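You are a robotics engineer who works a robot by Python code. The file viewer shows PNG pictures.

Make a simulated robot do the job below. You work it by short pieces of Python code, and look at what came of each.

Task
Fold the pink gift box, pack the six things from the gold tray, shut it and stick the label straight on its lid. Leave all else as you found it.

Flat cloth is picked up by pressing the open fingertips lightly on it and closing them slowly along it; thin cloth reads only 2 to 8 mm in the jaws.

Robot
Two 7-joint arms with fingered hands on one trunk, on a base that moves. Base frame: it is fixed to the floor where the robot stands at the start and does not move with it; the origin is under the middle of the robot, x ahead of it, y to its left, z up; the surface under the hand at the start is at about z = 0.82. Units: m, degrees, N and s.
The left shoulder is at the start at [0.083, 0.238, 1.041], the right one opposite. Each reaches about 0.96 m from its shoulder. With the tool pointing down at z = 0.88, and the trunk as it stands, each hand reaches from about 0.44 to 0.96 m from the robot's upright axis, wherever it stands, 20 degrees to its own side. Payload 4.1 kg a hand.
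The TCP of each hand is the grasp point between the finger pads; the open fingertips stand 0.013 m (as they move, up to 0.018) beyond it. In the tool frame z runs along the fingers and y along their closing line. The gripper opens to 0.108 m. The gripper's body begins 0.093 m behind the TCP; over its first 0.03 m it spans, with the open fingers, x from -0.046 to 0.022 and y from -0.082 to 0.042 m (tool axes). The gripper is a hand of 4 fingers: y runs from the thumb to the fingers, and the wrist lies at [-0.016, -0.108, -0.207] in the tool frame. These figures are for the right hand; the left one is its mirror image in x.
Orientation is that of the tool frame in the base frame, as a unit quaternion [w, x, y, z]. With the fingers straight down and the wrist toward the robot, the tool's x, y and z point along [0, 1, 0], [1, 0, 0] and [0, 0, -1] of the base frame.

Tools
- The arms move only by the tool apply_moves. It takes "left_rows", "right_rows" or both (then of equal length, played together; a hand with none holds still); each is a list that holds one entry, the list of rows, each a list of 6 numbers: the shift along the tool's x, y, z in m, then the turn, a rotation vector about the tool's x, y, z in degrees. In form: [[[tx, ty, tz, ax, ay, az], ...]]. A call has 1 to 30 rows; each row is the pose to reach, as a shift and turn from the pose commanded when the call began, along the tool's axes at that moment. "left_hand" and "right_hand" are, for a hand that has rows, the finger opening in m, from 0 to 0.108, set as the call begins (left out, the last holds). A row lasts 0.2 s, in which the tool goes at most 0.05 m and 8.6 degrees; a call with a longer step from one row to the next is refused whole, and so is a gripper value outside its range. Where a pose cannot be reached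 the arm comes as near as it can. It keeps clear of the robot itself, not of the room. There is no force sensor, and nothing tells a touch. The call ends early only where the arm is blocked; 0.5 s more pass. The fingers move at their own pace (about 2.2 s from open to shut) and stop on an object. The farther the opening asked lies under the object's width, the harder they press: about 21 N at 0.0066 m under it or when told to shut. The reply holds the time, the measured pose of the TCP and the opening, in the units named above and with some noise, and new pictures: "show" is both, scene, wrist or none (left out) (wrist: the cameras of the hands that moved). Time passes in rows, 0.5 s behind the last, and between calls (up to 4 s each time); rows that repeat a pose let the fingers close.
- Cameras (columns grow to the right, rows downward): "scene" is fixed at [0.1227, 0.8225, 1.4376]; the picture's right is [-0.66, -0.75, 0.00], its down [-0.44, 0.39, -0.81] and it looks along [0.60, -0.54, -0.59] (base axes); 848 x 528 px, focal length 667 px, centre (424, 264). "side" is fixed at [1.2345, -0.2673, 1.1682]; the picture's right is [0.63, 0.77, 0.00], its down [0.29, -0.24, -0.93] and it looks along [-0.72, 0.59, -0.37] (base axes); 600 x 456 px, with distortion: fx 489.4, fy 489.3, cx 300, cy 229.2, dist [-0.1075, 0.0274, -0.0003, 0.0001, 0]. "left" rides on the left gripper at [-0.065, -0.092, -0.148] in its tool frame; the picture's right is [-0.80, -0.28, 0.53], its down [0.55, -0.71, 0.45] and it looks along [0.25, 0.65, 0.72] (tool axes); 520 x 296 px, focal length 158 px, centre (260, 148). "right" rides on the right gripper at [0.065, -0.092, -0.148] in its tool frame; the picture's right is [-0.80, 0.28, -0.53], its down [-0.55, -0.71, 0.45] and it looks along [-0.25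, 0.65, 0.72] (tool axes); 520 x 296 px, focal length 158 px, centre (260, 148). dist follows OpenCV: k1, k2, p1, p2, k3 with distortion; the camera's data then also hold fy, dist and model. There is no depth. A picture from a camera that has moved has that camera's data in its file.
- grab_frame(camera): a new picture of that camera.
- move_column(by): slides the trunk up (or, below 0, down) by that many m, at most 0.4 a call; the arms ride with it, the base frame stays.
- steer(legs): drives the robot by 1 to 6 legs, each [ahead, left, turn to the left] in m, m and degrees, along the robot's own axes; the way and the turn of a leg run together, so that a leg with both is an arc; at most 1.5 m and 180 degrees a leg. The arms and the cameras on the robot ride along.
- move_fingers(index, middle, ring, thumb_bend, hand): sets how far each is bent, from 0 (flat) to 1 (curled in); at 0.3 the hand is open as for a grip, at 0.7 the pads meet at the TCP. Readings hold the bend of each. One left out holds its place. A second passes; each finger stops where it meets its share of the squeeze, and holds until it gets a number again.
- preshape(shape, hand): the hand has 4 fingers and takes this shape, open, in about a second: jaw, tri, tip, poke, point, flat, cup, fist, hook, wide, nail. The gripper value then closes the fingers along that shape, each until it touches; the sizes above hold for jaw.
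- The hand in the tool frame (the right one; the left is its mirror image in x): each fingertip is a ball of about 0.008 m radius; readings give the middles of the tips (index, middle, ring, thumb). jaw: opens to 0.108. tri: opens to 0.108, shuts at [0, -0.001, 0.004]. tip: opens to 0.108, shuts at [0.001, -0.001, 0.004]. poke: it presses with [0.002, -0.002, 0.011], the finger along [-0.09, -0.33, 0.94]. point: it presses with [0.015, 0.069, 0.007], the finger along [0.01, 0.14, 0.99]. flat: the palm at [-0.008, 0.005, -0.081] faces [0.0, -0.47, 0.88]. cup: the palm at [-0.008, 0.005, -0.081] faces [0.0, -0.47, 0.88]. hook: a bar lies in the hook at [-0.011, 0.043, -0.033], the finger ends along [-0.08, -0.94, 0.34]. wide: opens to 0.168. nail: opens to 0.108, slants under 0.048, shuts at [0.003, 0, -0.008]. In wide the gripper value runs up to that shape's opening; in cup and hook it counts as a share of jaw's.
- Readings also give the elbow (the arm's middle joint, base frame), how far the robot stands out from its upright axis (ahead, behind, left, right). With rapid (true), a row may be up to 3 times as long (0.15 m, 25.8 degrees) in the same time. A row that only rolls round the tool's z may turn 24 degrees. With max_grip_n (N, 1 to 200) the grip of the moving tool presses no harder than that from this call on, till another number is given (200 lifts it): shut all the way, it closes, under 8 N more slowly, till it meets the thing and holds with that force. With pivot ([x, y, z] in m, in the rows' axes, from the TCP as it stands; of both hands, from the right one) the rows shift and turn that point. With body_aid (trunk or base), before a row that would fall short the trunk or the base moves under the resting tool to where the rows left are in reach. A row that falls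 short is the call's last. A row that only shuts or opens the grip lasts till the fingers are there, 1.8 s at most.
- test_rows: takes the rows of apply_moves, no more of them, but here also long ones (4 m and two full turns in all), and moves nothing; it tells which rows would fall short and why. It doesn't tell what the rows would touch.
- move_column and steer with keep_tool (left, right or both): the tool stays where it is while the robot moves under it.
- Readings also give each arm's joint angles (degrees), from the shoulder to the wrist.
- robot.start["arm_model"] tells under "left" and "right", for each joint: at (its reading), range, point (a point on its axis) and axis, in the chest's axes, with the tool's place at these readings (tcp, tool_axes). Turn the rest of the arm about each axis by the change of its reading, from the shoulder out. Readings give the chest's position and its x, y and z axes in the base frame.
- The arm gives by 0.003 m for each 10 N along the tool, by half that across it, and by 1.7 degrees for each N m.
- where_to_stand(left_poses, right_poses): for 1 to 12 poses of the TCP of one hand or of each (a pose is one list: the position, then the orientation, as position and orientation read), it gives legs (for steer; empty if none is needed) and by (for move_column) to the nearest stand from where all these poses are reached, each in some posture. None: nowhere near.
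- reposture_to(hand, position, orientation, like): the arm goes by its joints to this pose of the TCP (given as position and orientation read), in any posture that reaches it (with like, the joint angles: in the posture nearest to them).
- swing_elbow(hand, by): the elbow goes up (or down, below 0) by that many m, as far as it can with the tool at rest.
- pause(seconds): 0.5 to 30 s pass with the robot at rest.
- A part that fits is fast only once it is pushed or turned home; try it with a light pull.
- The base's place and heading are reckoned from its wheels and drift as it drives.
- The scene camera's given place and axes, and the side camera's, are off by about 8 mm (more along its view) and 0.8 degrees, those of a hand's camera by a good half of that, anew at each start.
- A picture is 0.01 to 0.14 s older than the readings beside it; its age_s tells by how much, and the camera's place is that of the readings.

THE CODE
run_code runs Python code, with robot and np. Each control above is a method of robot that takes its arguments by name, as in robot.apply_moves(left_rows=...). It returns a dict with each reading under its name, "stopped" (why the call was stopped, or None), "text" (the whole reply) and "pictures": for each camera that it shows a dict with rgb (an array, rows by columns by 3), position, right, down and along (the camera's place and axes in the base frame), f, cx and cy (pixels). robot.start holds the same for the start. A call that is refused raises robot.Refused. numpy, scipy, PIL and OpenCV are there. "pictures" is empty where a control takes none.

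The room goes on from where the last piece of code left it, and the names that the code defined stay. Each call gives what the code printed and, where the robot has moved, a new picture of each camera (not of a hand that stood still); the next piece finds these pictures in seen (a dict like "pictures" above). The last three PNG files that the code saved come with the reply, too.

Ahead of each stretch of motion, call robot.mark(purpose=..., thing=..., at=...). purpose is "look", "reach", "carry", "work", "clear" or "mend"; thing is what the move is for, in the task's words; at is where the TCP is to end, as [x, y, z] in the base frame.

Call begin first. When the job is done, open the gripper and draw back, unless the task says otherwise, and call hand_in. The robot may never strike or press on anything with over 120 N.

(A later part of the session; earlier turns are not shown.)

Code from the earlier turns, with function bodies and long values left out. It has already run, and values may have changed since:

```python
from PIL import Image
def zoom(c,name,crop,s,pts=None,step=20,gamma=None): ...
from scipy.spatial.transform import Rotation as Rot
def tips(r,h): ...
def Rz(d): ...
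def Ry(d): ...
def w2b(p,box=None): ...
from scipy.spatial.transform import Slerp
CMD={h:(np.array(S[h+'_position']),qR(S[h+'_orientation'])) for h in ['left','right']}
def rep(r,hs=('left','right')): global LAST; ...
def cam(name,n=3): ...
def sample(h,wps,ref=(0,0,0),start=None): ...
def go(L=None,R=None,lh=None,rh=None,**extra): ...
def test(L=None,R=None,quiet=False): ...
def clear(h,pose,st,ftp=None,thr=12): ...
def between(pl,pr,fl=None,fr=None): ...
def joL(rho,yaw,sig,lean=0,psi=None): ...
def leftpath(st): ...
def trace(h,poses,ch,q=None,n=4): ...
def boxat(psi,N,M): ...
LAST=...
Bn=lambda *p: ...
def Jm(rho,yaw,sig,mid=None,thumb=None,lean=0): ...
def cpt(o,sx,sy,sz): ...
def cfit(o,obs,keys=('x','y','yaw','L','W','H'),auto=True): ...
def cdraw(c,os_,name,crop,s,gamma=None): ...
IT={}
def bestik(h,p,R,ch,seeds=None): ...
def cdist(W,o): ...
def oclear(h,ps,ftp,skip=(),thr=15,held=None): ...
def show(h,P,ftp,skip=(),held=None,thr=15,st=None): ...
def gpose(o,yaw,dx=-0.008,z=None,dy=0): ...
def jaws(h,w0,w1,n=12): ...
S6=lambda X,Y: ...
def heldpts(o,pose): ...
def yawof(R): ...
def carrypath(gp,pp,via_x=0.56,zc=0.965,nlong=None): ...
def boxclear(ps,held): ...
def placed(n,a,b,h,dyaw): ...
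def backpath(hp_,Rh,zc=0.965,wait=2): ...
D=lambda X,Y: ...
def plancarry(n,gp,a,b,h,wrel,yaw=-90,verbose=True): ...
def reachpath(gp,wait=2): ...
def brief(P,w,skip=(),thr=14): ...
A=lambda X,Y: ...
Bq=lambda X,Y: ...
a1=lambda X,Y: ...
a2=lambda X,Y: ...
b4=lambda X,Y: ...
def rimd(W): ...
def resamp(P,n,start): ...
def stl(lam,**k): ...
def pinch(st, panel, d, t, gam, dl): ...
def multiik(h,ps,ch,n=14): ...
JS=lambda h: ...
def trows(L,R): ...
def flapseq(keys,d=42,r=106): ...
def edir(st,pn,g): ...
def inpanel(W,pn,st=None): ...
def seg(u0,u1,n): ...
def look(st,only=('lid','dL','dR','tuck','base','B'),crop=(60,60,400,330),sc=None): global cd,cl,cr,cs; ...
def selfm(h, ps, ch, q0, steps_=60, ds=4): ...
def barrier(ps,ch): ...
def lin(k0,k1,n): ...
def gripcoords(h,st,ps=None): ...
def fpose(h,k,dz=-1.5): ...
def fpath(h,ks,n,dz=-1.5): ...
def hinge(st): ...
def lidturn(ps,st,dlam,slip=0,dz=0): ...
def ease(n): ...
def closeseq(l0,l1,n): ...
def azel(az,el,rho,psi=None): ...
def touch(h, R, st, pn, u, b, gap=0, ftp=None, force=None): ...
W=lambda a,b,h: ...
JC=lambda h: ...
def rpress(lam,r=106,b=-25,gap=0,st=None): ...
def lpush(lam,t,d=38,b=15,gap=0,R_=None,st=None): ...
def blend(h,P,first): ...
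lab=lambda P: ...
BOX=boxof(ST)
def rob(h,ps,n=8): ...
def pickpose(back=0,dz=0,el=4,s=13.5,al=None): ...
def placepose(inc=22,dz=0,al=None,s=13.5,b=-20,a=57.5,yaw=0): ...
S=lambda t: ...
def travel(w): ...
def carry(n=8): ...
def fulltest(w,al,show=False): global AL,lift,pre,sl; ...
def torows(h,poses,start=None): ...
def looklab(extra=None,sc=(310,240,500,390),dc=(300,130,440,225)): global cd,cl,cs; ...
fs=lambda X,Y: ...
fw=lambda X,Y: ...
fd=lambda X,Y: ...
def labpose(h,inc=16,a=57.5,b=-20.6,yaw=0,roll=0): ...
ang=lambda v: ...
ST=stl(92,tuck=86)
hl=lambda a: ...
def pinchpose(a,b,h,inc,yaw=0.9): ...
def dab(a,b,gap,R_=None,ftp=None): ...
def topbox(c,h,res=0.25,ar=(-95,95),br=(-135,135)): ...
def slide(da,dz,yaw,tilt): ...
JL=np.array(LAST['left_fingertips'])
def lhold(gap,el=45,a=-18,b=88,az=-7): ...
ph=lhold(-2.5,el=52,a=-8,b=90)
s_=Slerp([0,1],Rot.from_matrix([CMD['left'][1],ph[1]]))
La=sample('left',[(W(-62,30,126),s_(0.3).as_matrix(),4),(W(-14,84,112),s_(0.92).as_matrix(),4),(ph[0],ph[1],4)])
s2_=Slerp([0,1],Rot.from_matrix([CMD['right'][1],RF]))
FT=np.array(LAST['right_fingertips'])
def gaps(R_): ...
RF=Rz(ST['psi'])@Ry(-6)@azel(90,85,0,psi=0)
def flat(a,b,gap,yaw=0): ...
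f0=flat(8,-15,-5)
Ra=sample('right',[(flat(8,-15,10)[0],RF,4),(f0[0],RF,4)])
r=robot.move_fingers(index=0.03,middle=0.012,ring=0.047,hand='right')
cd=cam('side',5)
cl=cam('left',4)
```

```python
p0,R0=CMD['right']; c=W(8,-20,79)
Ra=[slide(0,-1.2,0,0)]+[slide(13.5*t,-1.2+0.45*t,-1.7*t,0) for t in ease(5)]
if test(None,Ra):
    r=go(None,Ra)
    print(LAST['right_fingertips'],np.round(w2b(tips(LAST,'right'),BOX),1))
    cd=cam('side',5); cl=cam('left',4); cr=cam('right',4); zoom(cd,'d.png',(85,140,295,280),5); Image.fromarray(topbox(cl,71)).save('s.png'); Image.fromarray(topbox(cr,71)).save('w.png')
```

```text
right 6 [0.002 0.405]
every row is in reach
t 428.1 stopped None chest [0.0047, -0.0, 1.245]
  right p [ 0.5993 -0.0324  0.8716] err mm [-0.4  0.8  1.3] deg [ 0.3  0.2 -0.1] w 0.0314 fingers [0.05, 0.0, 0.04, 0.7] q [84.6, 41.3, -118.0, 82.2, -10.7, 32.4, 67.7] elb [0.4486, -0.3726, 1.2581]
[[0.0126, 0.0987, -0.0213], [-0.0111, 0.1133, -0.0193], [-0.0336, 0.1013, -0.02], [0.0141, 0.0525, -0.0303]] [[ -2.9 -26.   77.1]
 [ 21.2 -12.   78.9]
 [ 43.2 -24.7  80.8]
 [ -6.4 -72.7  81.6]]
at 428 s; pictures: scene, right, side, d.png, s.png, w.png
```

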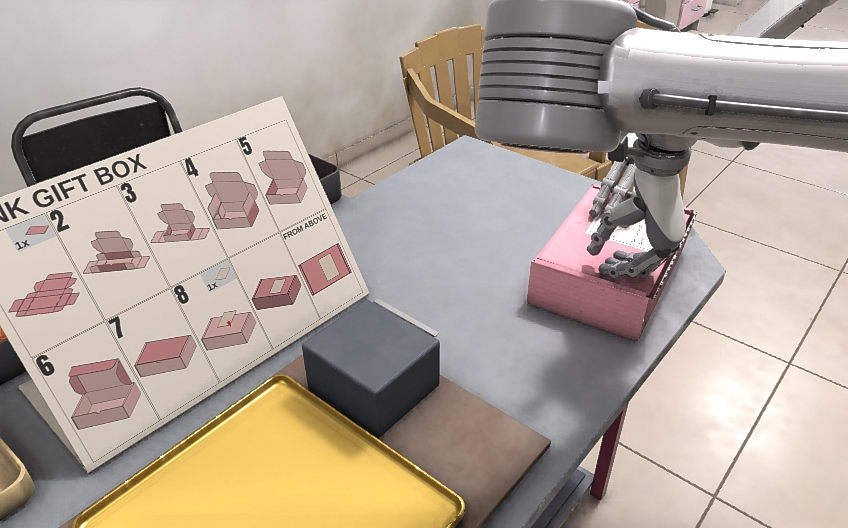

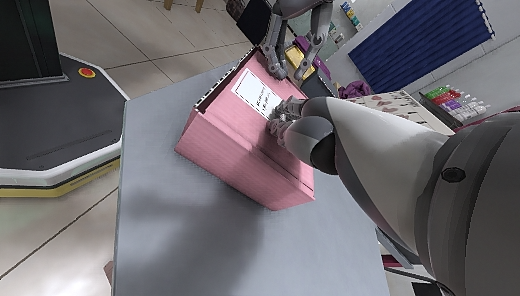

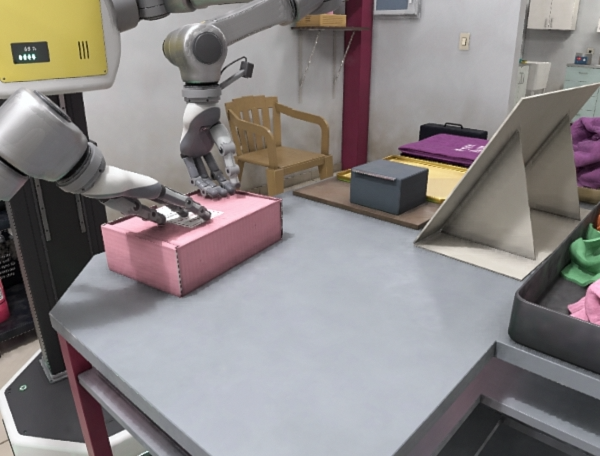

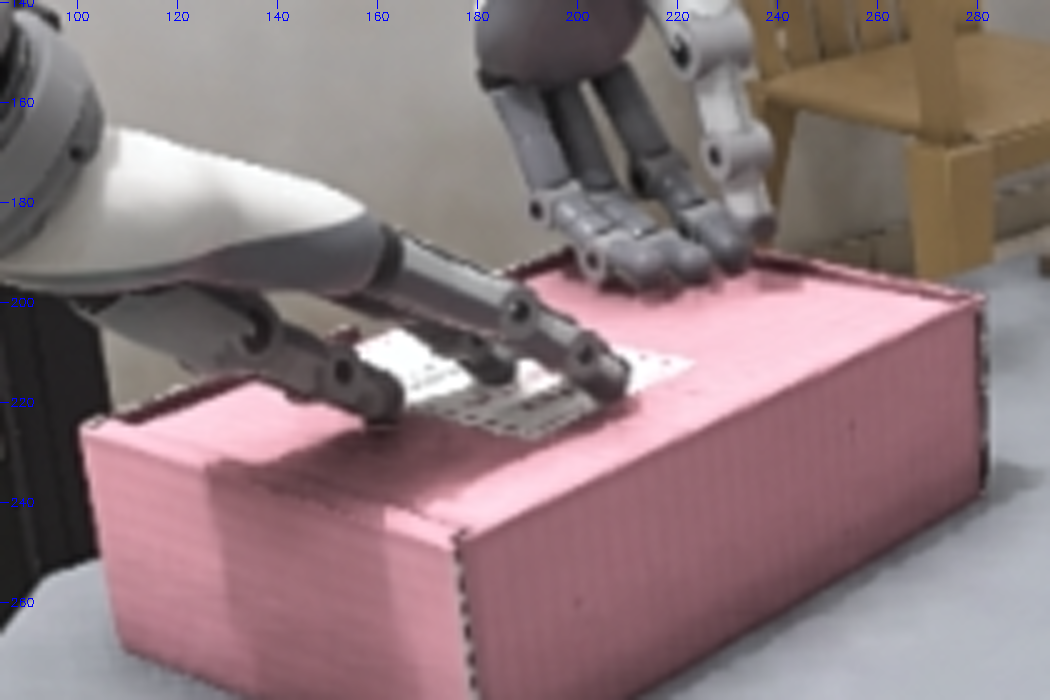

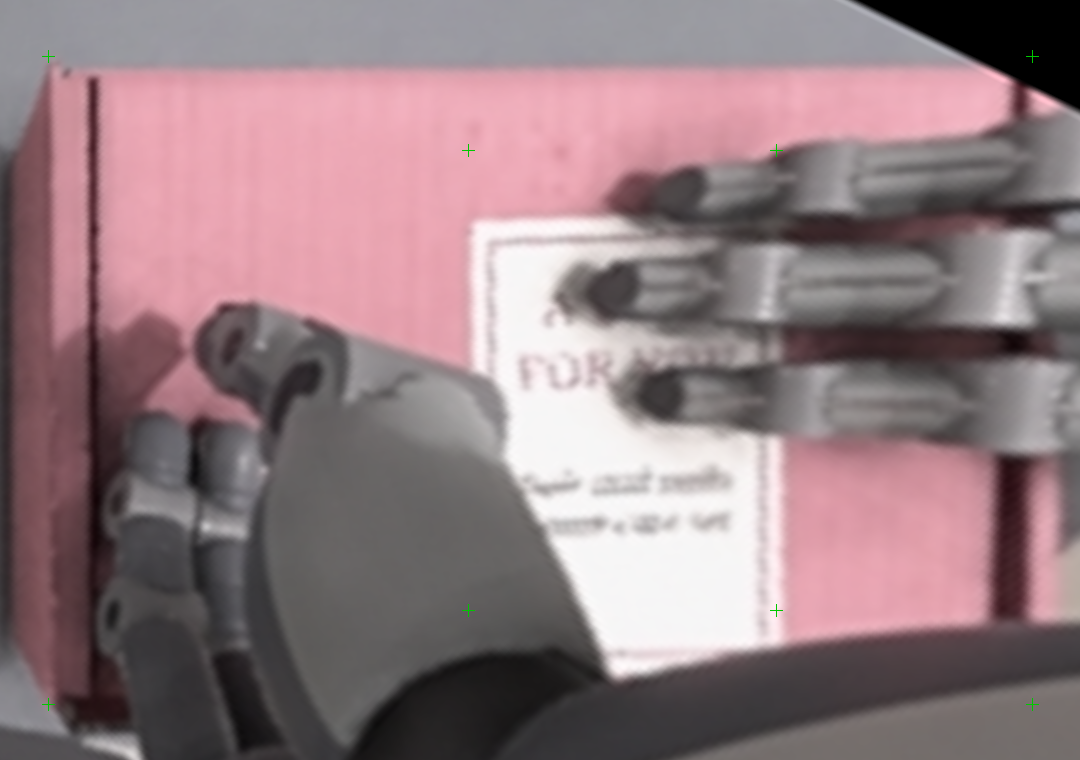

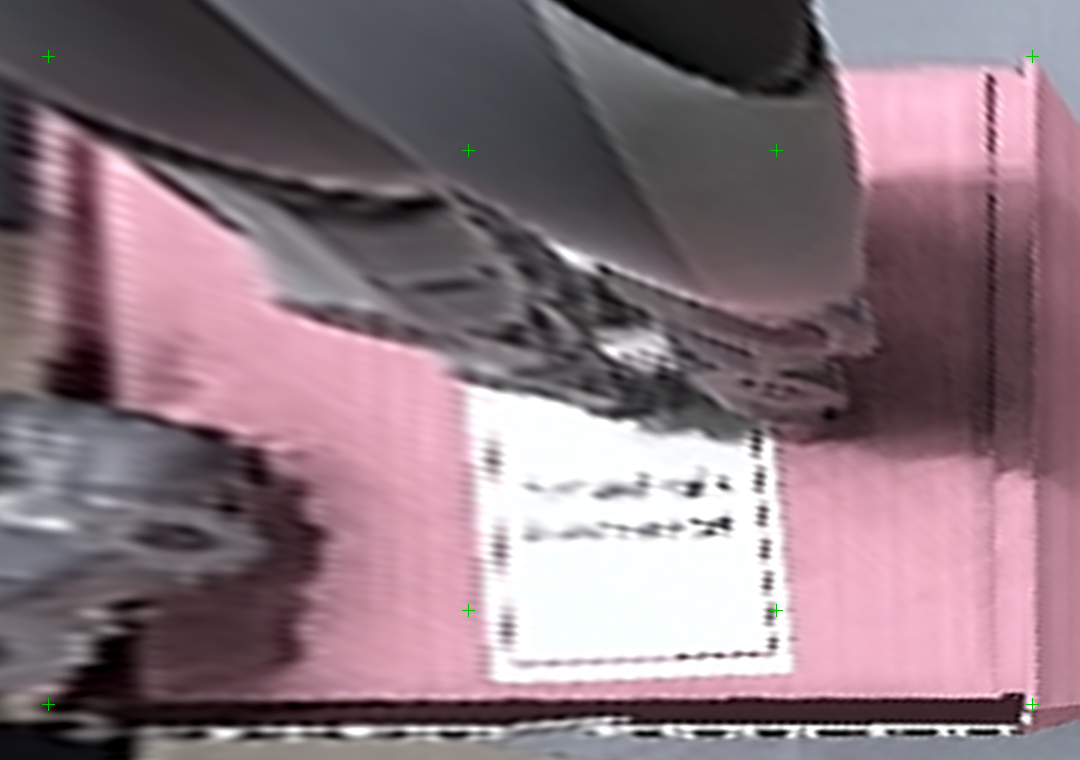

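```python
print(CMD)
print({k:v for k,v in LAST.items() if k not in('pictures','text')})
print(FT,RF,ST)
from PIL import Image
c1=cam('side',3); c2=cam('scene',3)
Image.fromarray(np.hstack([topbox(c1,71),topbox(c2,71)]).astype('uint8')).save('t.png')
```

```text
{'left': (array([0.5175, 0.1647, 0.9112]), array([[ 0.1873, -0.7741,  0.6048],
       [-0.9823, -0.1476,  0.1153],
       [-0.    , -0.6157, -0.788 ]])), 'right': (array([ 0.5997, -0.0332,  0.8703]), array([[-0.9555, -0.2849,  0.0759],
       [-0.2757,  0.9546,  0.1126],
       [-0.1045,  0.0867, -0.9907]]))}
{'stopped': None, 'clock': 428.1, 'left_position': [0.5177, 0.1655, 0.9132], 'left_orientation': [-0.249, 0.73, -0.602, 0.207], 'left_grip_width': 0.0117, 'left_shape': 'jaw', 'left_bend': [0.66, 0.65, 0.66, 0.65], 'left_fingertips': [[-0.0087, 0.0135, 0.0038], [0.0103, 0.0128, 0.0046], [0.0277, 0.0136, -0.0001], [0.0004, -0.0149, 0.0021]], 'left_joint angles': [78.9, 55.7, -94.7, 132.0, 73.4, -70.2, -74.4], 'left_elbow': [0.4031, 0.4573, 1.2633], 'right_position': [0.5993, -0.0324, 0.8716], 'right_orientation': [0.044, -0.141, 0.988, 0.053], 'right_grip_width': 0.0314, 'right_shape': 'fingers', 'right_bend': [0.05, 0.0, 0.04, 0.7], 'right_fingertips': [[0.0126, 0.0987, -0.0213], [-0.0111, 0.1133, -0.0193], [-0.0336, 0.1013, -0.02], [0.0141, 0.0525, -0.0303]], 'right_joint angles': [84.6, 41.3, -118.0, 82.2, -10.7, 32.4, 67.7], 'right_elbow': [0.4486, -0.3726, 1.2581], "right joints allow a turn about the tool's z of": [190.0, -270.0], 'trunk travel left (down, up)': [-0.754, 0.186], 'robot x, y, heading': [-0.0004, 0.0025, -0.1], 'stands out': [0.677, 0.289, 0.536, 0.457], 'chest position': [0.0047, -0.0, 1.245], 'chest axes': [[1.0, 0.0001, -0.0037], [-0.0001, 1.0, -0.0003], [0.0037, 0.0003, 1.0]]}
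[[ 0.0131  0.1007 -0.0232]
 [-0.0114  0.1107 -0.0163]
 [-0.0348  0.1008 -0.02  ]
 [ 0.0145  0.0505 -0.0279]] [[-0.9469 -0.3131  0.0725]
 [-0.3039  0.9457  0.1148]
 [-0.1045  0.0867 -0.9907]] {'x': 0.5526020618862016, 'y': 0.08149770789868442, 'psi': 17.795684949961696, 'F': 86.50529255441677, 'B': 87.5, 'lid': 94.5, 'tuck': 86, 'dL': 90, 'dR': 90, 'eFL': 90, 'eFR': 90, 'eBL': 90, 'eBR': 88.99582254215947, 'h1L': 90, 'h2L': 90, 'h3L': 90, 'h1R': 90, 'h2R': 90, 'h3R': 90, 'z': 0, 'rx': 0, 'ry': 0}
at 428 s; pictures: none, as the robot has not moved
```

View t.png

```text
The path t.png is not an absolute path, it should start with `/`. Maybe you meant /t.png?
```

```python
import os
print(os.getcwd())
Image.fromarray(np.clip(c1['rgb'],0,255).astype('uint8')).resize((1200,912),Image.LANCZOS).save('side.png')
Image.fromarray(np.clip(c2['rgb'],0,255).astype('uint8')).resize((1272,792),Image.LANCZOS).save('scene.png')
Image.fromarray(np.clip(np.hstack([topbox(c1,71),topbox(c2,71)]),0,255).astype('uint8')).save('top.png')
print(np.round(w2b(tips(LAST,'right'),BOX),1)); print(np.round(w2b(tips(LAST,'left'),BOX),1))
```

```text
/workdir/runs/start0
[[ -2.9 -26.   77.1]
 [ 21.2 -12.   78.9]
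 [ 43.2 -24.7  80.8]
 [ -6.4 -72.7  81.6]]
[[-14.8 100.3  78.5]
 [-16.   81.3  78.3]
 [-21.6  64.4  81.6]
 [  5.4  88.7  97.3]]
at 428 s; pictures: side.png, scene.png
```

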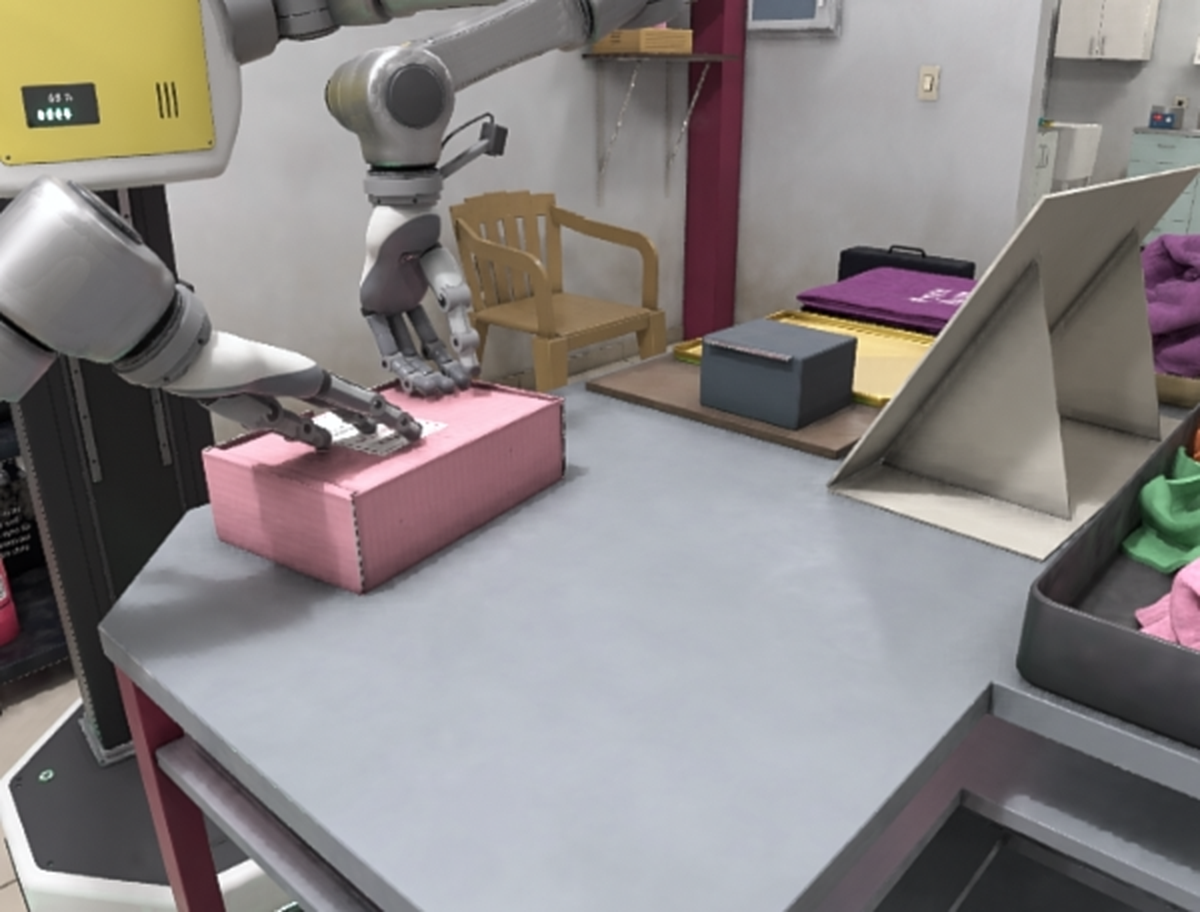

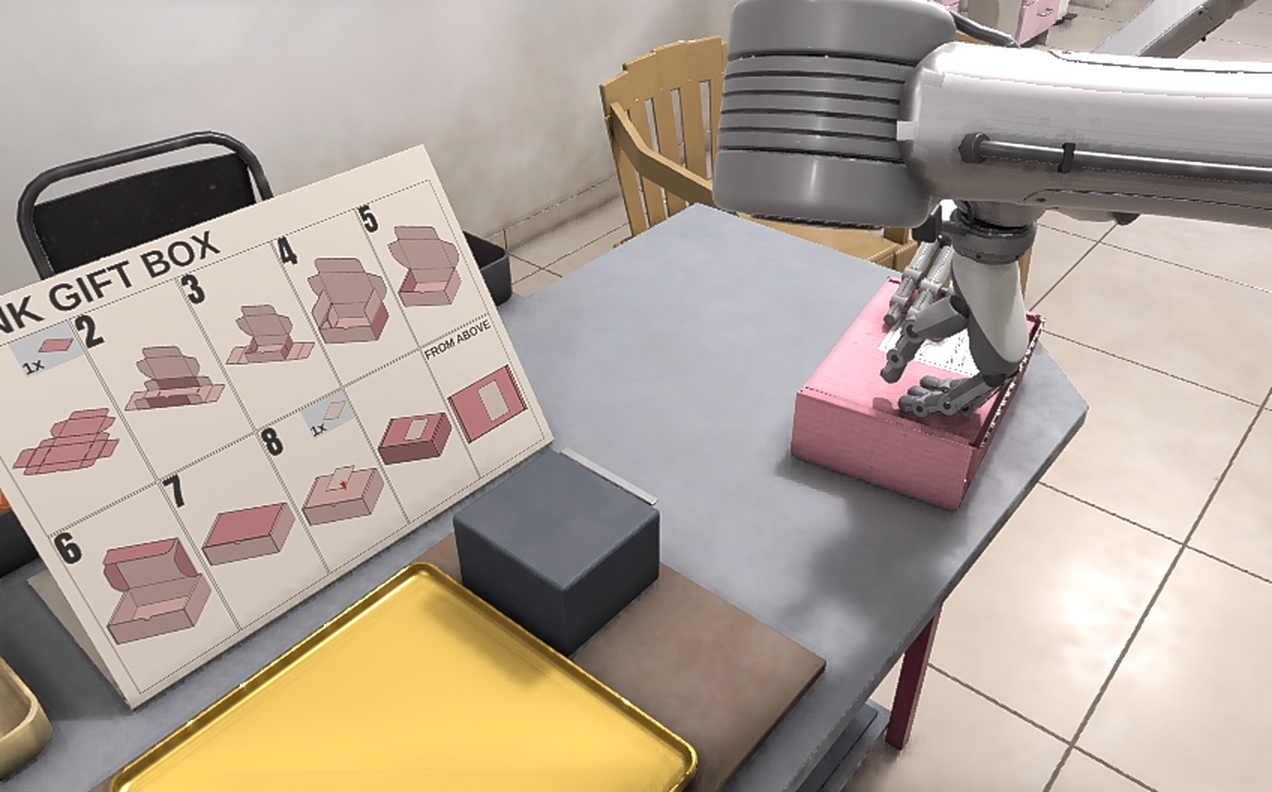

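```python
FT=np.array(LAST['right_fingertips'])
pR,RR0=CMD['right']
m0=w2b((pR+RR0@FT[1])[None],BOX)[0]; print('cmd mid',m0,'lid',hl(m0[0])[2], hl(-45)[2],hl(12)[2])
off=m0[2]-hl(m0[0])[2]
ua=W(1,0,0)-W(0,0,0); ua/=np.linalg.norm(ua)
Rt=Rot.from_rotvec(ua*np.radians(-3)).as_matrix()@RR0
print(np.round(w2b(W(*m0)+(FT-FT[1])@Rt.T,BOX),1))
pts=[(14,6,3),(-15,9,3),(-44,5,3),(-46,-18,2),(-43,-40,2),(-15,-42,3),(12,-39,3),(4,-20,2),(-15,-14,2)]
wp=[(W(a,b,hl(a)[2]+off-0.7),Rt,n) for a,b,n in pts]
RS=sample('right',wp,ref=FT[1])
print(test(None,RS))
for ps in RS[::2]:
    t=w2b(ps[0]+FT@ps[1].T,BOX); print(np.round(t[1],0),np.round([x[2]-8-hl(x[0])[2] for x in t],1),between(CMD['left'],ps),clear('right',ps,ST,FT,5))
```

```text
cmd mid [ 21.0833 -12.6558  76.9633] lid 71.30364274792467 68.9973703347867 70.98664164682921
[[ -3.  -26.7  75.9]
 [ 21.1 -12.7  77. ]
 [ 43.1 -25.2  79.6]
 [ -6.4 -73.2  83.1]]
right 23 [0.013 1.   ]
every row is in reach
True
[21. -4. 77.] [-3.3 -2.6 -1.2  2.4] 65 index/lid -3, middle/lid -3, ring/lid -1, thumb/lid 2
[14.  6. 76.] [-3.2 -3.  -1.1  4.1] 52 index/lid -3, middle/lid -3, ring/lid -1, thumb/lid 4
[-4.  9. 75.] [-3.3 -3.1 -1.2  4.1] 42 index/lid -3, middle/lid -3, ring/lid -1, thumb/lid 4
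[-26.   9.  75.] [-3.2 -3.  -1.1  4.1] 39 index/lid -3, middle/lid -3, ring/lid -1, thumb/lid 4
[-44.   5.  74.] [-3.2 -3.  -1.1  4.1] 45 thumb/F 5, index/lid -3, middle/lid -3, ring/lid -1, thumb/lid 4, index/tuck -2, thumb/tuck 4
[-46. -18.  74.] [-3.2 -3.  -1.1  4.1] 68 index/F 4, thumb/F 3, index/lid -3, middle/lid -3, ring/lid -1, thumb/lid 4, index/tuck -3, thumb/tuck 4
[-43. -40.  74.] [-3.2 -3.  -1.1  4.1] 89 index/lid -3, middle/lid -3, ring/lid -1, thumb/lid 4, index/tuck -2, thumb/tuck 4
[-25. -42.  75.] [-3.3 -3.1 -1.2  4.1] 90 index/lid -3, middle/lid -3, ring/lid -1, thumb/lid 4
[ -4. -42.  75.] [-3.2 -3.  -1.1  4.1] 92 index/lid -3, middle/lid -3, ring/lid -1, thumb/lid 4
[ 12. -39.  76.] [-3.2 -3.  -1.1  4.1] 92 index/lid -3, middle/lid -3, ring/lid -1, thumb/lid 4
[  4. -20.  76.] [-3.2 -3.  -1.1  4.1] 72 index/lid -3, middle/lid -3, ring/lid -1, thumb/lid 4
[-15. -14.  75.] [-3.2 -3.  -1.1  4.1] 62 index/lid -3, middle/lid -3, ring/lid -1, thumb/lid 4
at 428 s; pictures: scene, side
```

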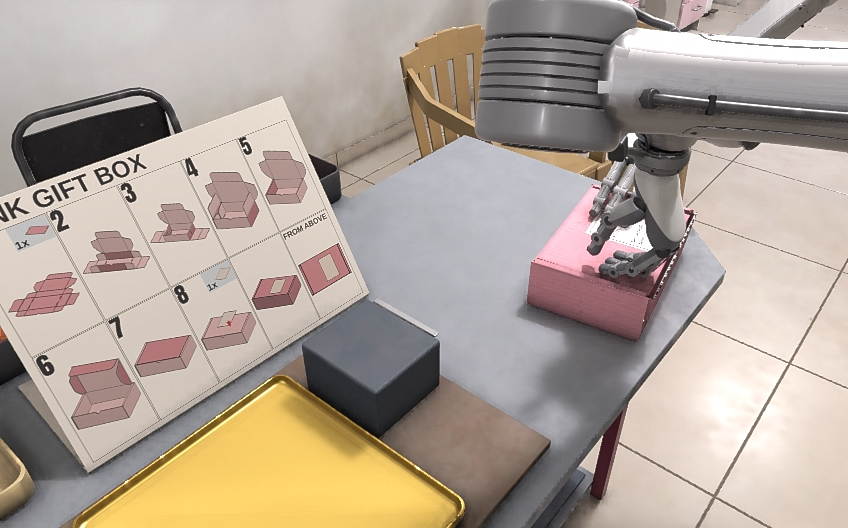

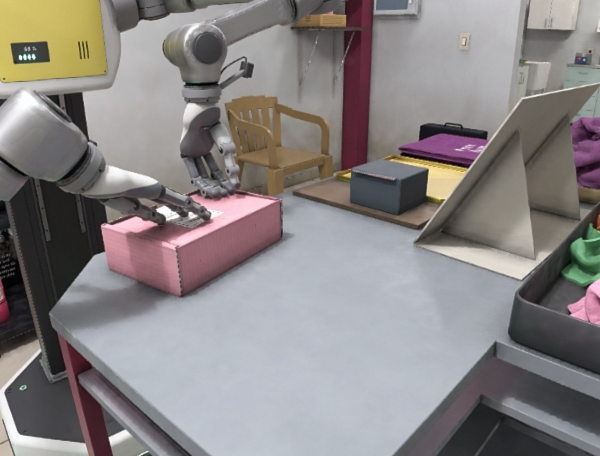

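```python
pts=[(14,6,3),(-15,9,3),(-42,5,3),(-44,-18,2),(-42,-40,2),(-15,-42,3),(12,-39,3),(4,-20,2),(-15,-14,2)]
wp=[(W(a,b,hl(a)[2]+off-0.7),Rt,n) for a,b,n in pts]
RS=sample('right',wp,ref=FT[1])
robot.mark(purpose='work',thing='label',at=[float(x) for x in RS[8][0]])
assert test(None,RS[:9],quiet=True)
r=go(None,RS[:9])
print(np.round(w2b(tips(LAST,'right'),BOX),1)); print(np.round(w2b(tips(LAST,'left'),BOX),1))
c3=cam('side',3); c4=cam('scene',3)
Image.fromarray(np.clip(np.vstack([np.hstack([topbox(c1,71),topbox(c2,71)]),np.hstack([topbox(c3,71),topbox(c4,71)])]),0,255).astype('uint8')).resize((1440,1013)).save('top2.png')
```

```text
t 430.4 stopped None chest [0.0047, -0.0002, 1.245]
  right p [ 0.5336 -0.0378  0.8735] err mm [-1.1 -0.8  0.3] deg [ 0.4  0.2 -0.1] w 0.0346 fingers [0.01, 0.01, 0.04, 0.7] q [88.1, 45.1, -122.0, 97.3, -15.9, 20.7, 72.8] elb [0.4404, -0.3923, 1.282]
[[-68.7  -5.5  77.9]
 [-44.3   4.1  75.8]
 [-20.9  -8.3  77.7]
 [-70.6 -56.1  80.9]]
[[-14.9 100.1  78.2]
 [-16.1  81.1  78. ]
 [-21.7  64.2  81.3]
 [  5.3  88.5  97. ]]
at 430 s; pictures: scene, right, side, top2.png
```

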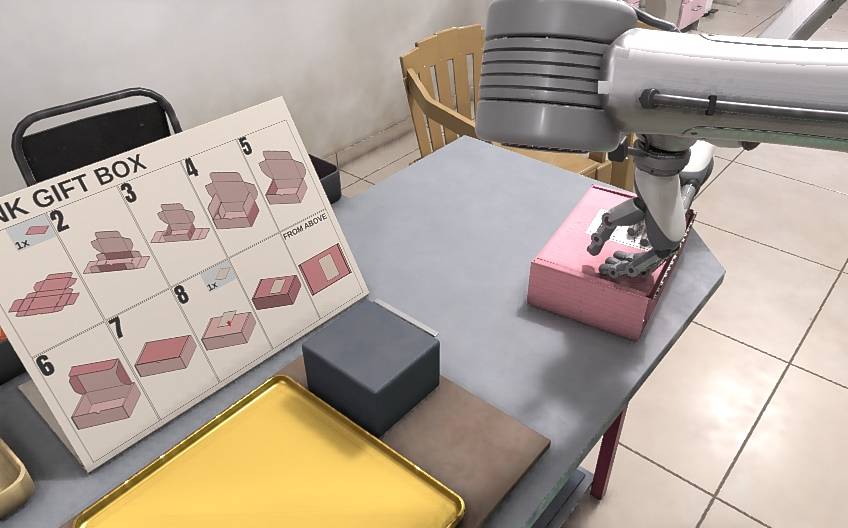

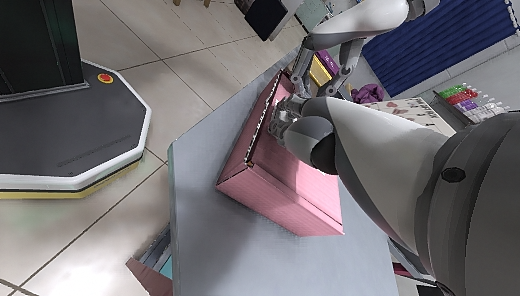

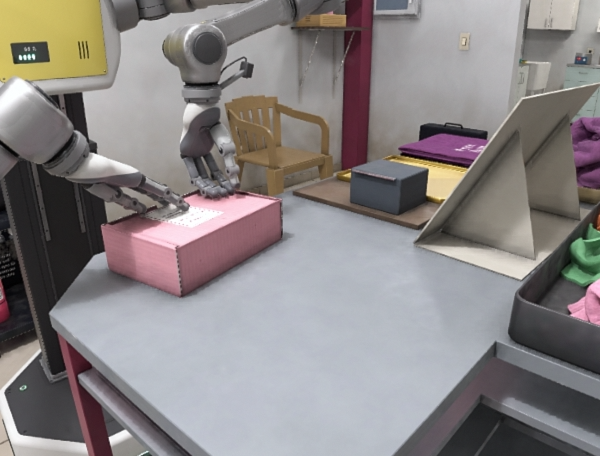

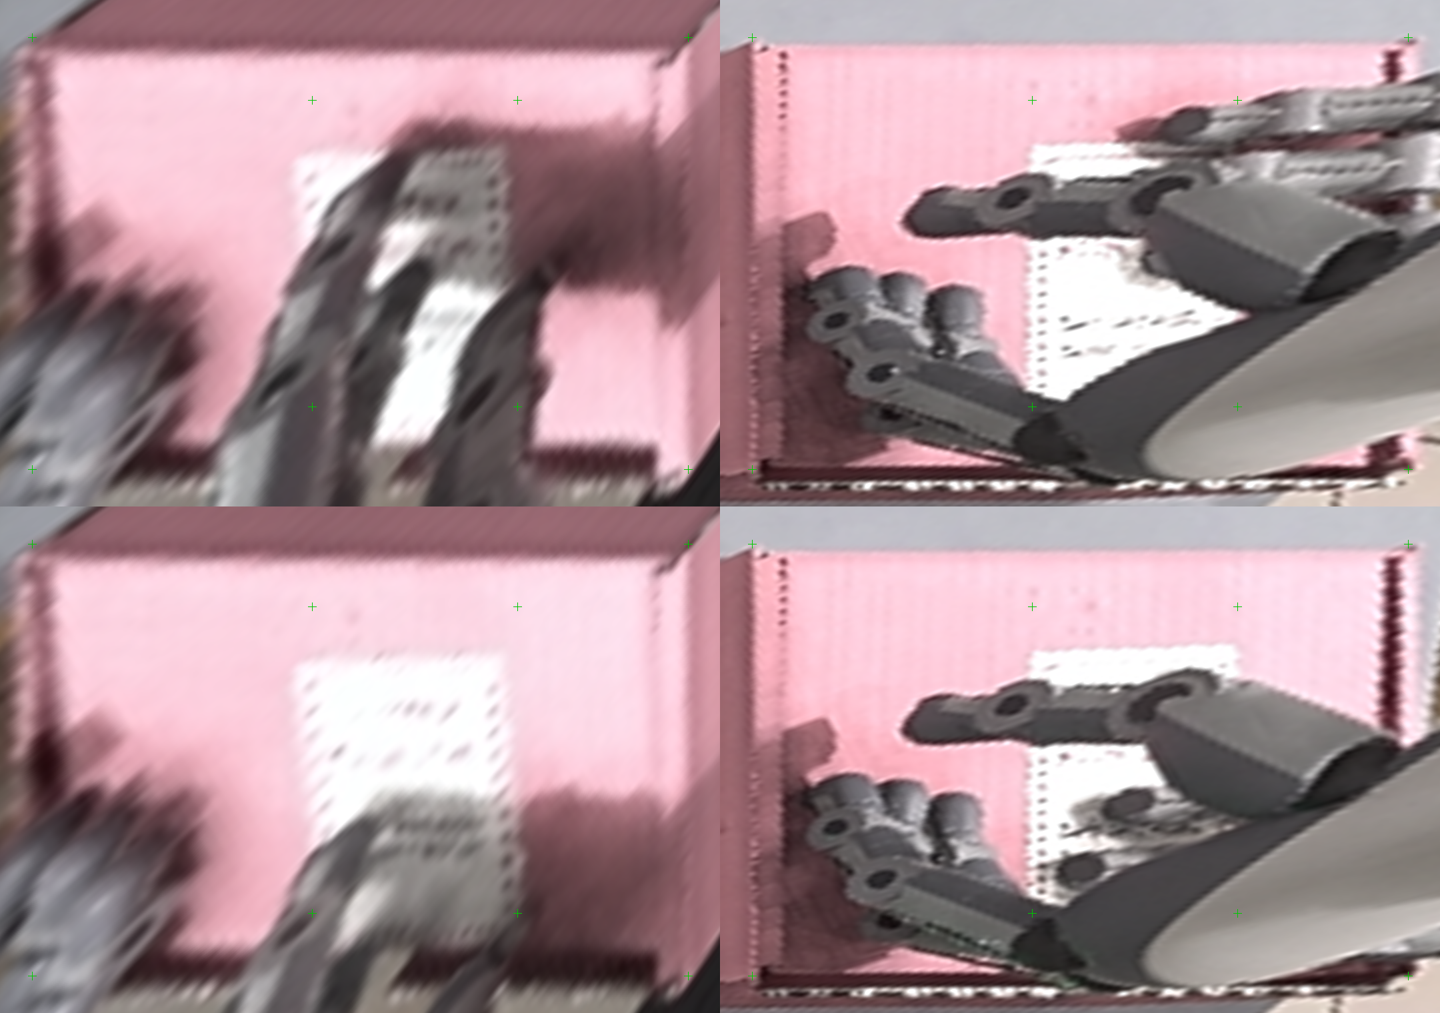

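```python
pts=[(-43,-18,2,1.8),(-41,-39,2,2.2),(-15,-41,3,2.4),(13,-38,3,2.4),(10,-14,2,2.6),(-15,-12,3,3.6)]
wp=[(W(a,b,hl(a)[2]+off-d),Rt,n) for a,b,n,d in pts]
RS=sample('right',wp,ref=FT[1])
robot.mark(purpose='work',thing='label',at=[float(x) for x in RS[-1][0]])
assert test(None,RS,quiet=True)
r=go(None,RS)
print(np.round(w2b(tips(LAST,'right'),BOX),1)); print(np.round(w2b(tips(LAST,'left'),BOX),1))
c5=cam('side',3); c6=cam('scene',3)
Image.fromarray(np.clip(np.vstack([np.hstack([topbox(c3,71),topbox(c4,71)]),np.hstack([topbox(c5,71),topbox(c6,71)])]),0,255).astype('uint8')).resize((1440,1013)).save('top3.png')
```

```text
t 433.9 stopped None chest [0.0046, 0.0011, 1.2463]
  right p [ 0.5634 -0.0427  0.8747] err mm [-2.2  2.2  3.5] deg [ 0.5  0.2 -0. ] w 0.0327 fingers [0.03, 0.0, 0.04, 0.7] q [87.5, 44.0, -121.5, 91.4, -13.1, 25.5, 69.8] elb [0.4447, -0.3855, 1.2818]
[[-39.3 -22.1  75.7]
 [-14.7  -8.3  77.8]
 [  6.3 -22.2  80. ]
 [-43.8 -70.   82.2]]
[[-15.  100.   78.5]
 [-16.2  81.   78.3]
 [-21.8  64.2  81.6]
 [  5.2  88.5  97.3]]
at 434 s; pictures: scene, right, side, top3.png
```

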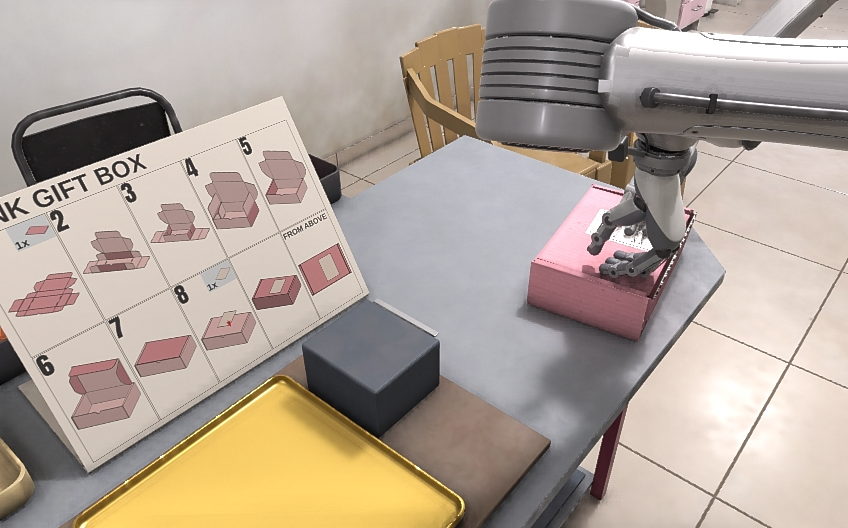

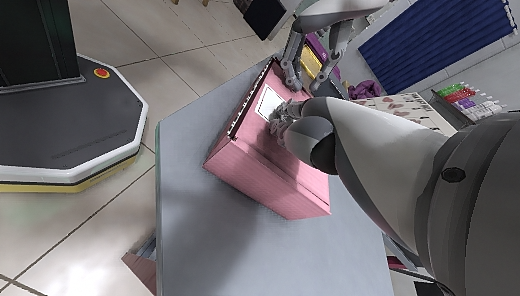

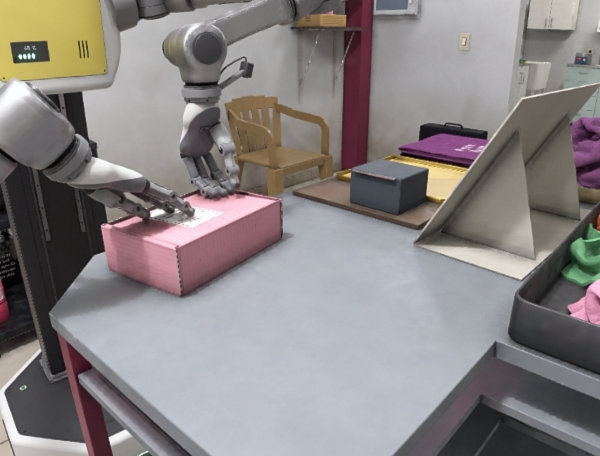

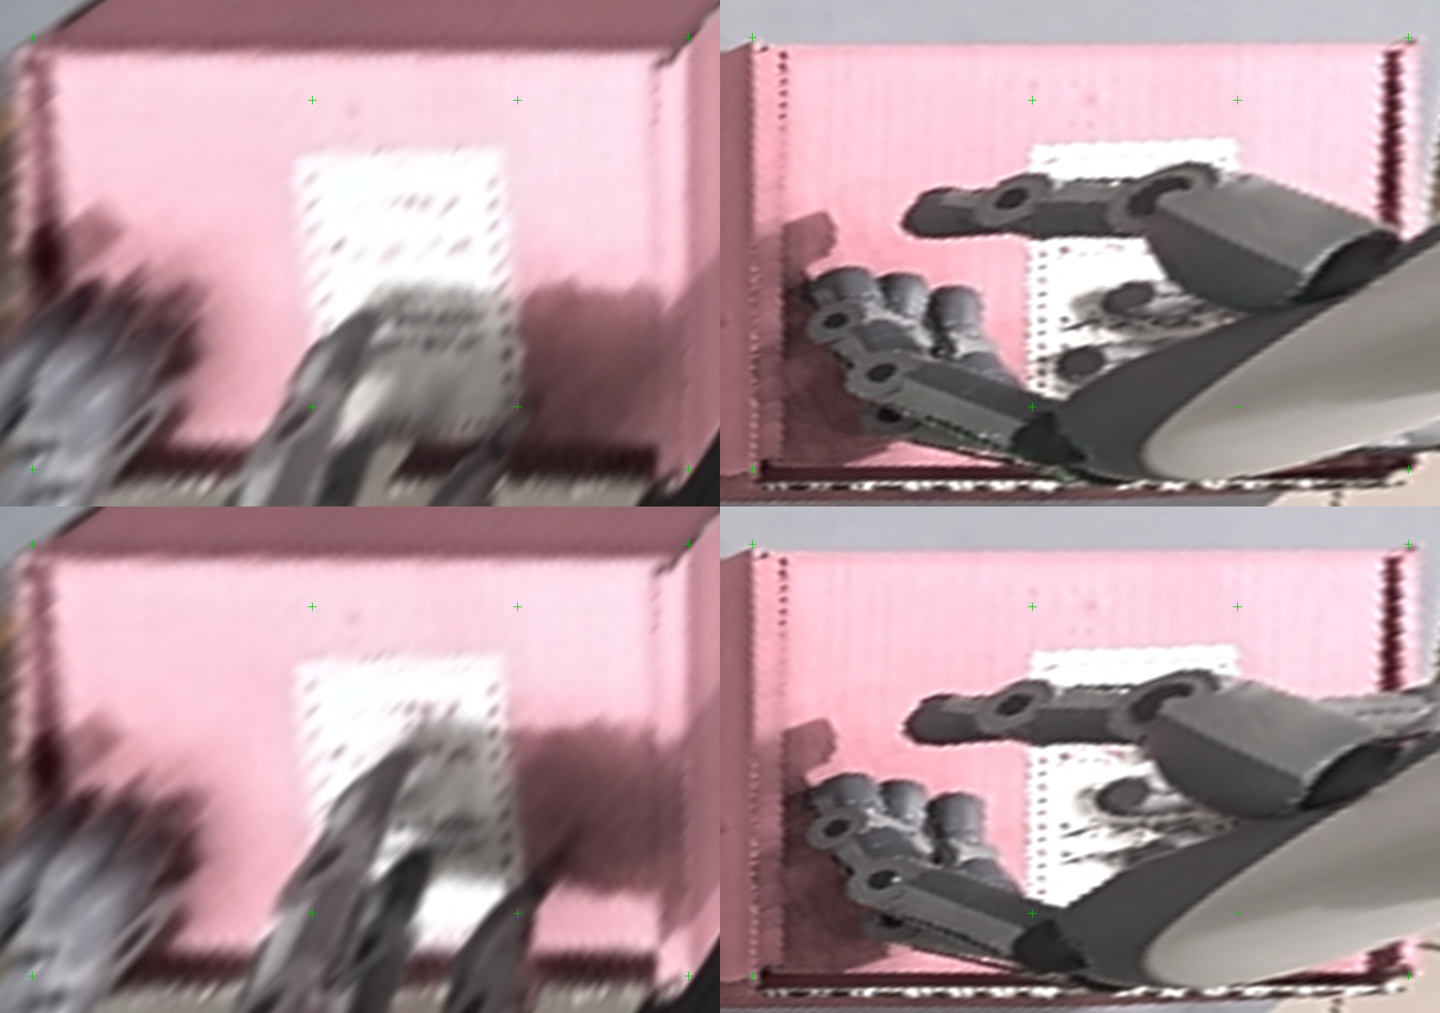

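```python
pl,Rl=CMD['left']; pr,Rr=CMD['right']
Lw=[(pl+[0.002,0.003,0.018],Rl,2),(pl+[0.012,0.030,0.060],Rl,3),(np.array([0.545,0.27,1.02]),Rl,4),(np.array([0.545,0.31,1.04]),Rl,3)]
Rw=[(pr+[0,-0.002,0.020],Rr,2),(pr+[-0.005,-0.030,0.070],Rr,3),(np.array([0.54,-0.16,1.0]),Rr,4),(np.array([0.53,-0.20,1.02]),Rr,3)]
LS=sample('left',Lw); RS=sample('right',Rw)
print(test(LS,RS))
jawR=np.array([[0.009,0.061,0.004],[-0.01,0.062,0.004],[-0.028,0.062,0],[-0.007,-0.061,0.002]]); jawL=jawR*[-1,1,1]
for i,(a,b) in enumerate(zip(LS,RS)):
    fl=jawL if i>=4 else np.array(LAST['left_fingertips']); fr=jawR if i>=4 else FT
    print(i,np.round(a[0],3),np.round(b[0],3),between(a,b,fl,fr),'|',clear('left',a,ST,fl,25),'|',clear('right',b,ST,fr,25),'|',oclear('left',a,fl,skip=tuple(IT)+('label',),thr=40),oclear('right',b,fr,skip=tuple(IT)+('label',),thr=40))
print(robot.test_rows(left_rows=[torows('left',LS)],right_rows=[torows('right',RS)])['text'])
```

```text
left 12 [0.025 0.   ]
right 12 [0.029 0.   ]
every row is in reach
True
0 [0.518 0.166 0.919] [ 0.566 -0.045  0.88 ] 62 | middle/F 22, index/lid 6, middle/lid 6, ring/lid 10, thumb/lid 25, middle/tuck 23, index/dL 11, middle/dL 25, index/eFL 19, index/oL 16, index/sL 11, index/iL 11 | index/lid 3, middle/lid 3, ring/lid 5, thumb/lid 10 |  
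1 [0.519 0.168 0.929] [ 0.566 -0.047  0.891] 64 | index/lid 16, middle/lid 16, ring/lid 20, index/dL 19, index/oL 21, index/sL 17, index/iL 17 | index/lid 14, middle/lid 14, ring/lid 16, thumb/lid 21 |  
2 [0.522 0.173 0.942] [ 0.565 -0.052  0.906] 73 |  |  |  
3 [0.526 0.183 0.957] [ 0.563 -0.062  0.924] 91 |  |  |  
4 [0.529 0.195 0.971] [ 0.561 -0.075  0.941] 160 |  |  |  
5 [0.534 0.21  0.985] [ 0.557 -0.092  0.958] 186 |  |  |  
6 [0.539 0.231 0.998] [ 0.551 -0.116  0.974] 223 |  |  |  
7 [0.543 0.252 1.01 ] [ 0.545 -0.14   0.989] 264 |  |  |  
8 [0.545 0.27  1.02 ] [ 0.54 -0.16  1.  ] 300 |  |  |  
9 [0.545 0.285 1.028] [ 0.536 -0.175  1.008] 329 |  |  |  
10 [0.545 0.298 1.035] [ 0.533 -0.189  1.015] 355 |  |  |  
11 [0.545 0.31  1.04 ] [ 0.53 -0.2   1.02] 378 |  |  |  
every row is in reach
left fingertips at the last pose, as now bent (base frame): [[0.536, 0.318, 1.029], [0.539, 0.299, 1.029], [0.539, 0.281, 1.031], [0.558, 0.313, 1.047]]
right fingertips at the last pose, as now bent (base frame): [[0.489, -0.109, 1.044], [0.508, -0.088, 1.045], [0.532, -0.095, 1.048], [0.499, -0.155, 1.05]]
at 434 s; pictures: scene, side
```

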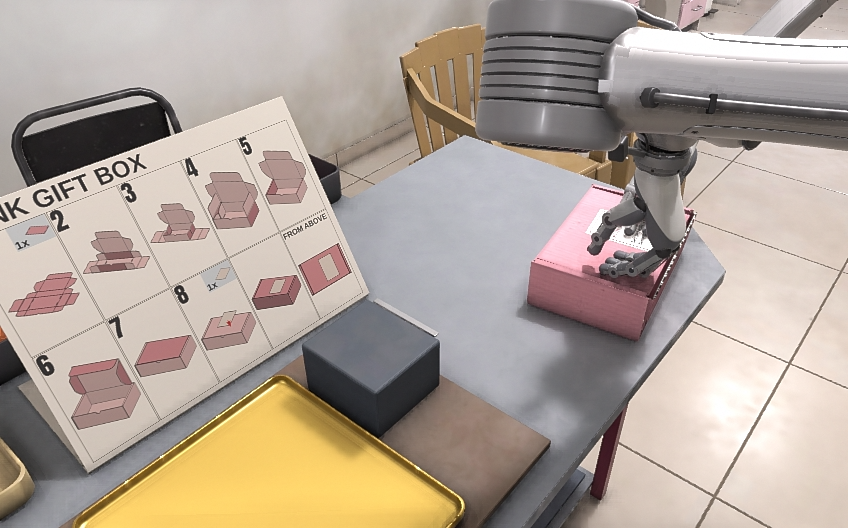

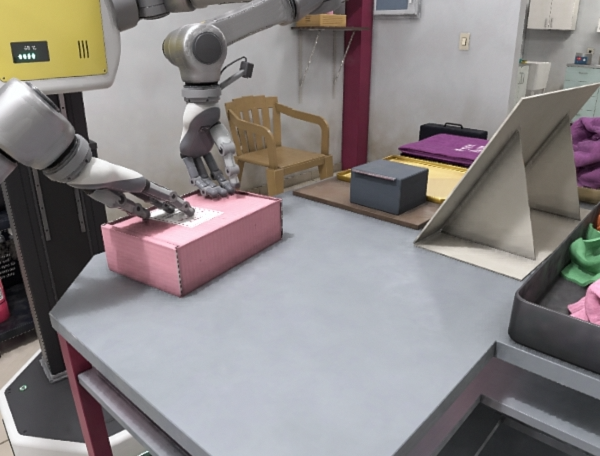

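```python
Lw=[(pl+[0.002,0.003,0.018],Rl,2),(pl+[0.014,0.030,0.060],Rl,3),(np.array([0.56,0.28,1.02]),Rl,4),(np.array([0.57,0.33,1.04]),Rl,3)]
LS=sample('left',Lw); RS=sample('right',Rw)
assert test(LS,RS,quiet=True)
robot.mark(purpose='clear',thing='pink gift box',at=[float(x) for x in RS[-1][0]])
r=go(LS[:5],RS[:5])
c7=cam('side',3); c8=cam('scene',3)
Image.fromarray(np.clip(np.hstack([topbox(c7,71),topbox(c8,71)]),0,255).astype('uint8')).resize((1620,570)).save('top4.png')
Image.fromarray(np.clip(c7['rgb'][170:310,80:310],0,255).astype('uint8')).resize((1380,840),Image.LANCZOS).save('s4.png')
```

```text
t 436.0 stopped None chest [0.0058, 0.0006, 1.2448]
  left p [0.5321 0.1935 0.9717] err mm [ 0.6 -1.2  0.5] deg [-0.1 -0.1  0.1] w 0.0121 jaw [0.66, 0.66, 0.66, 0.65] q [83.9, 62.2, -91.1, 133.5, 82.3, -72.0, -80.2] elb [0.3816, 0.4785, 1.3074]
  right p [ 0.5593 -0.0738  0.9413] err mm [-1.3  1.1  0.1] deg [-0.1  0.1  0.1] w 0.0343 fingers [0.01, 0.01, 0.04, 0.7] q [95.2, 51.4, -123.5, 98.0, -14.5, 29.0, 73.0] elb [0.4224, -0.4135, 1.3378]
at 436 s; pictures: scene, right, left, side, top4.png, s4.png
```

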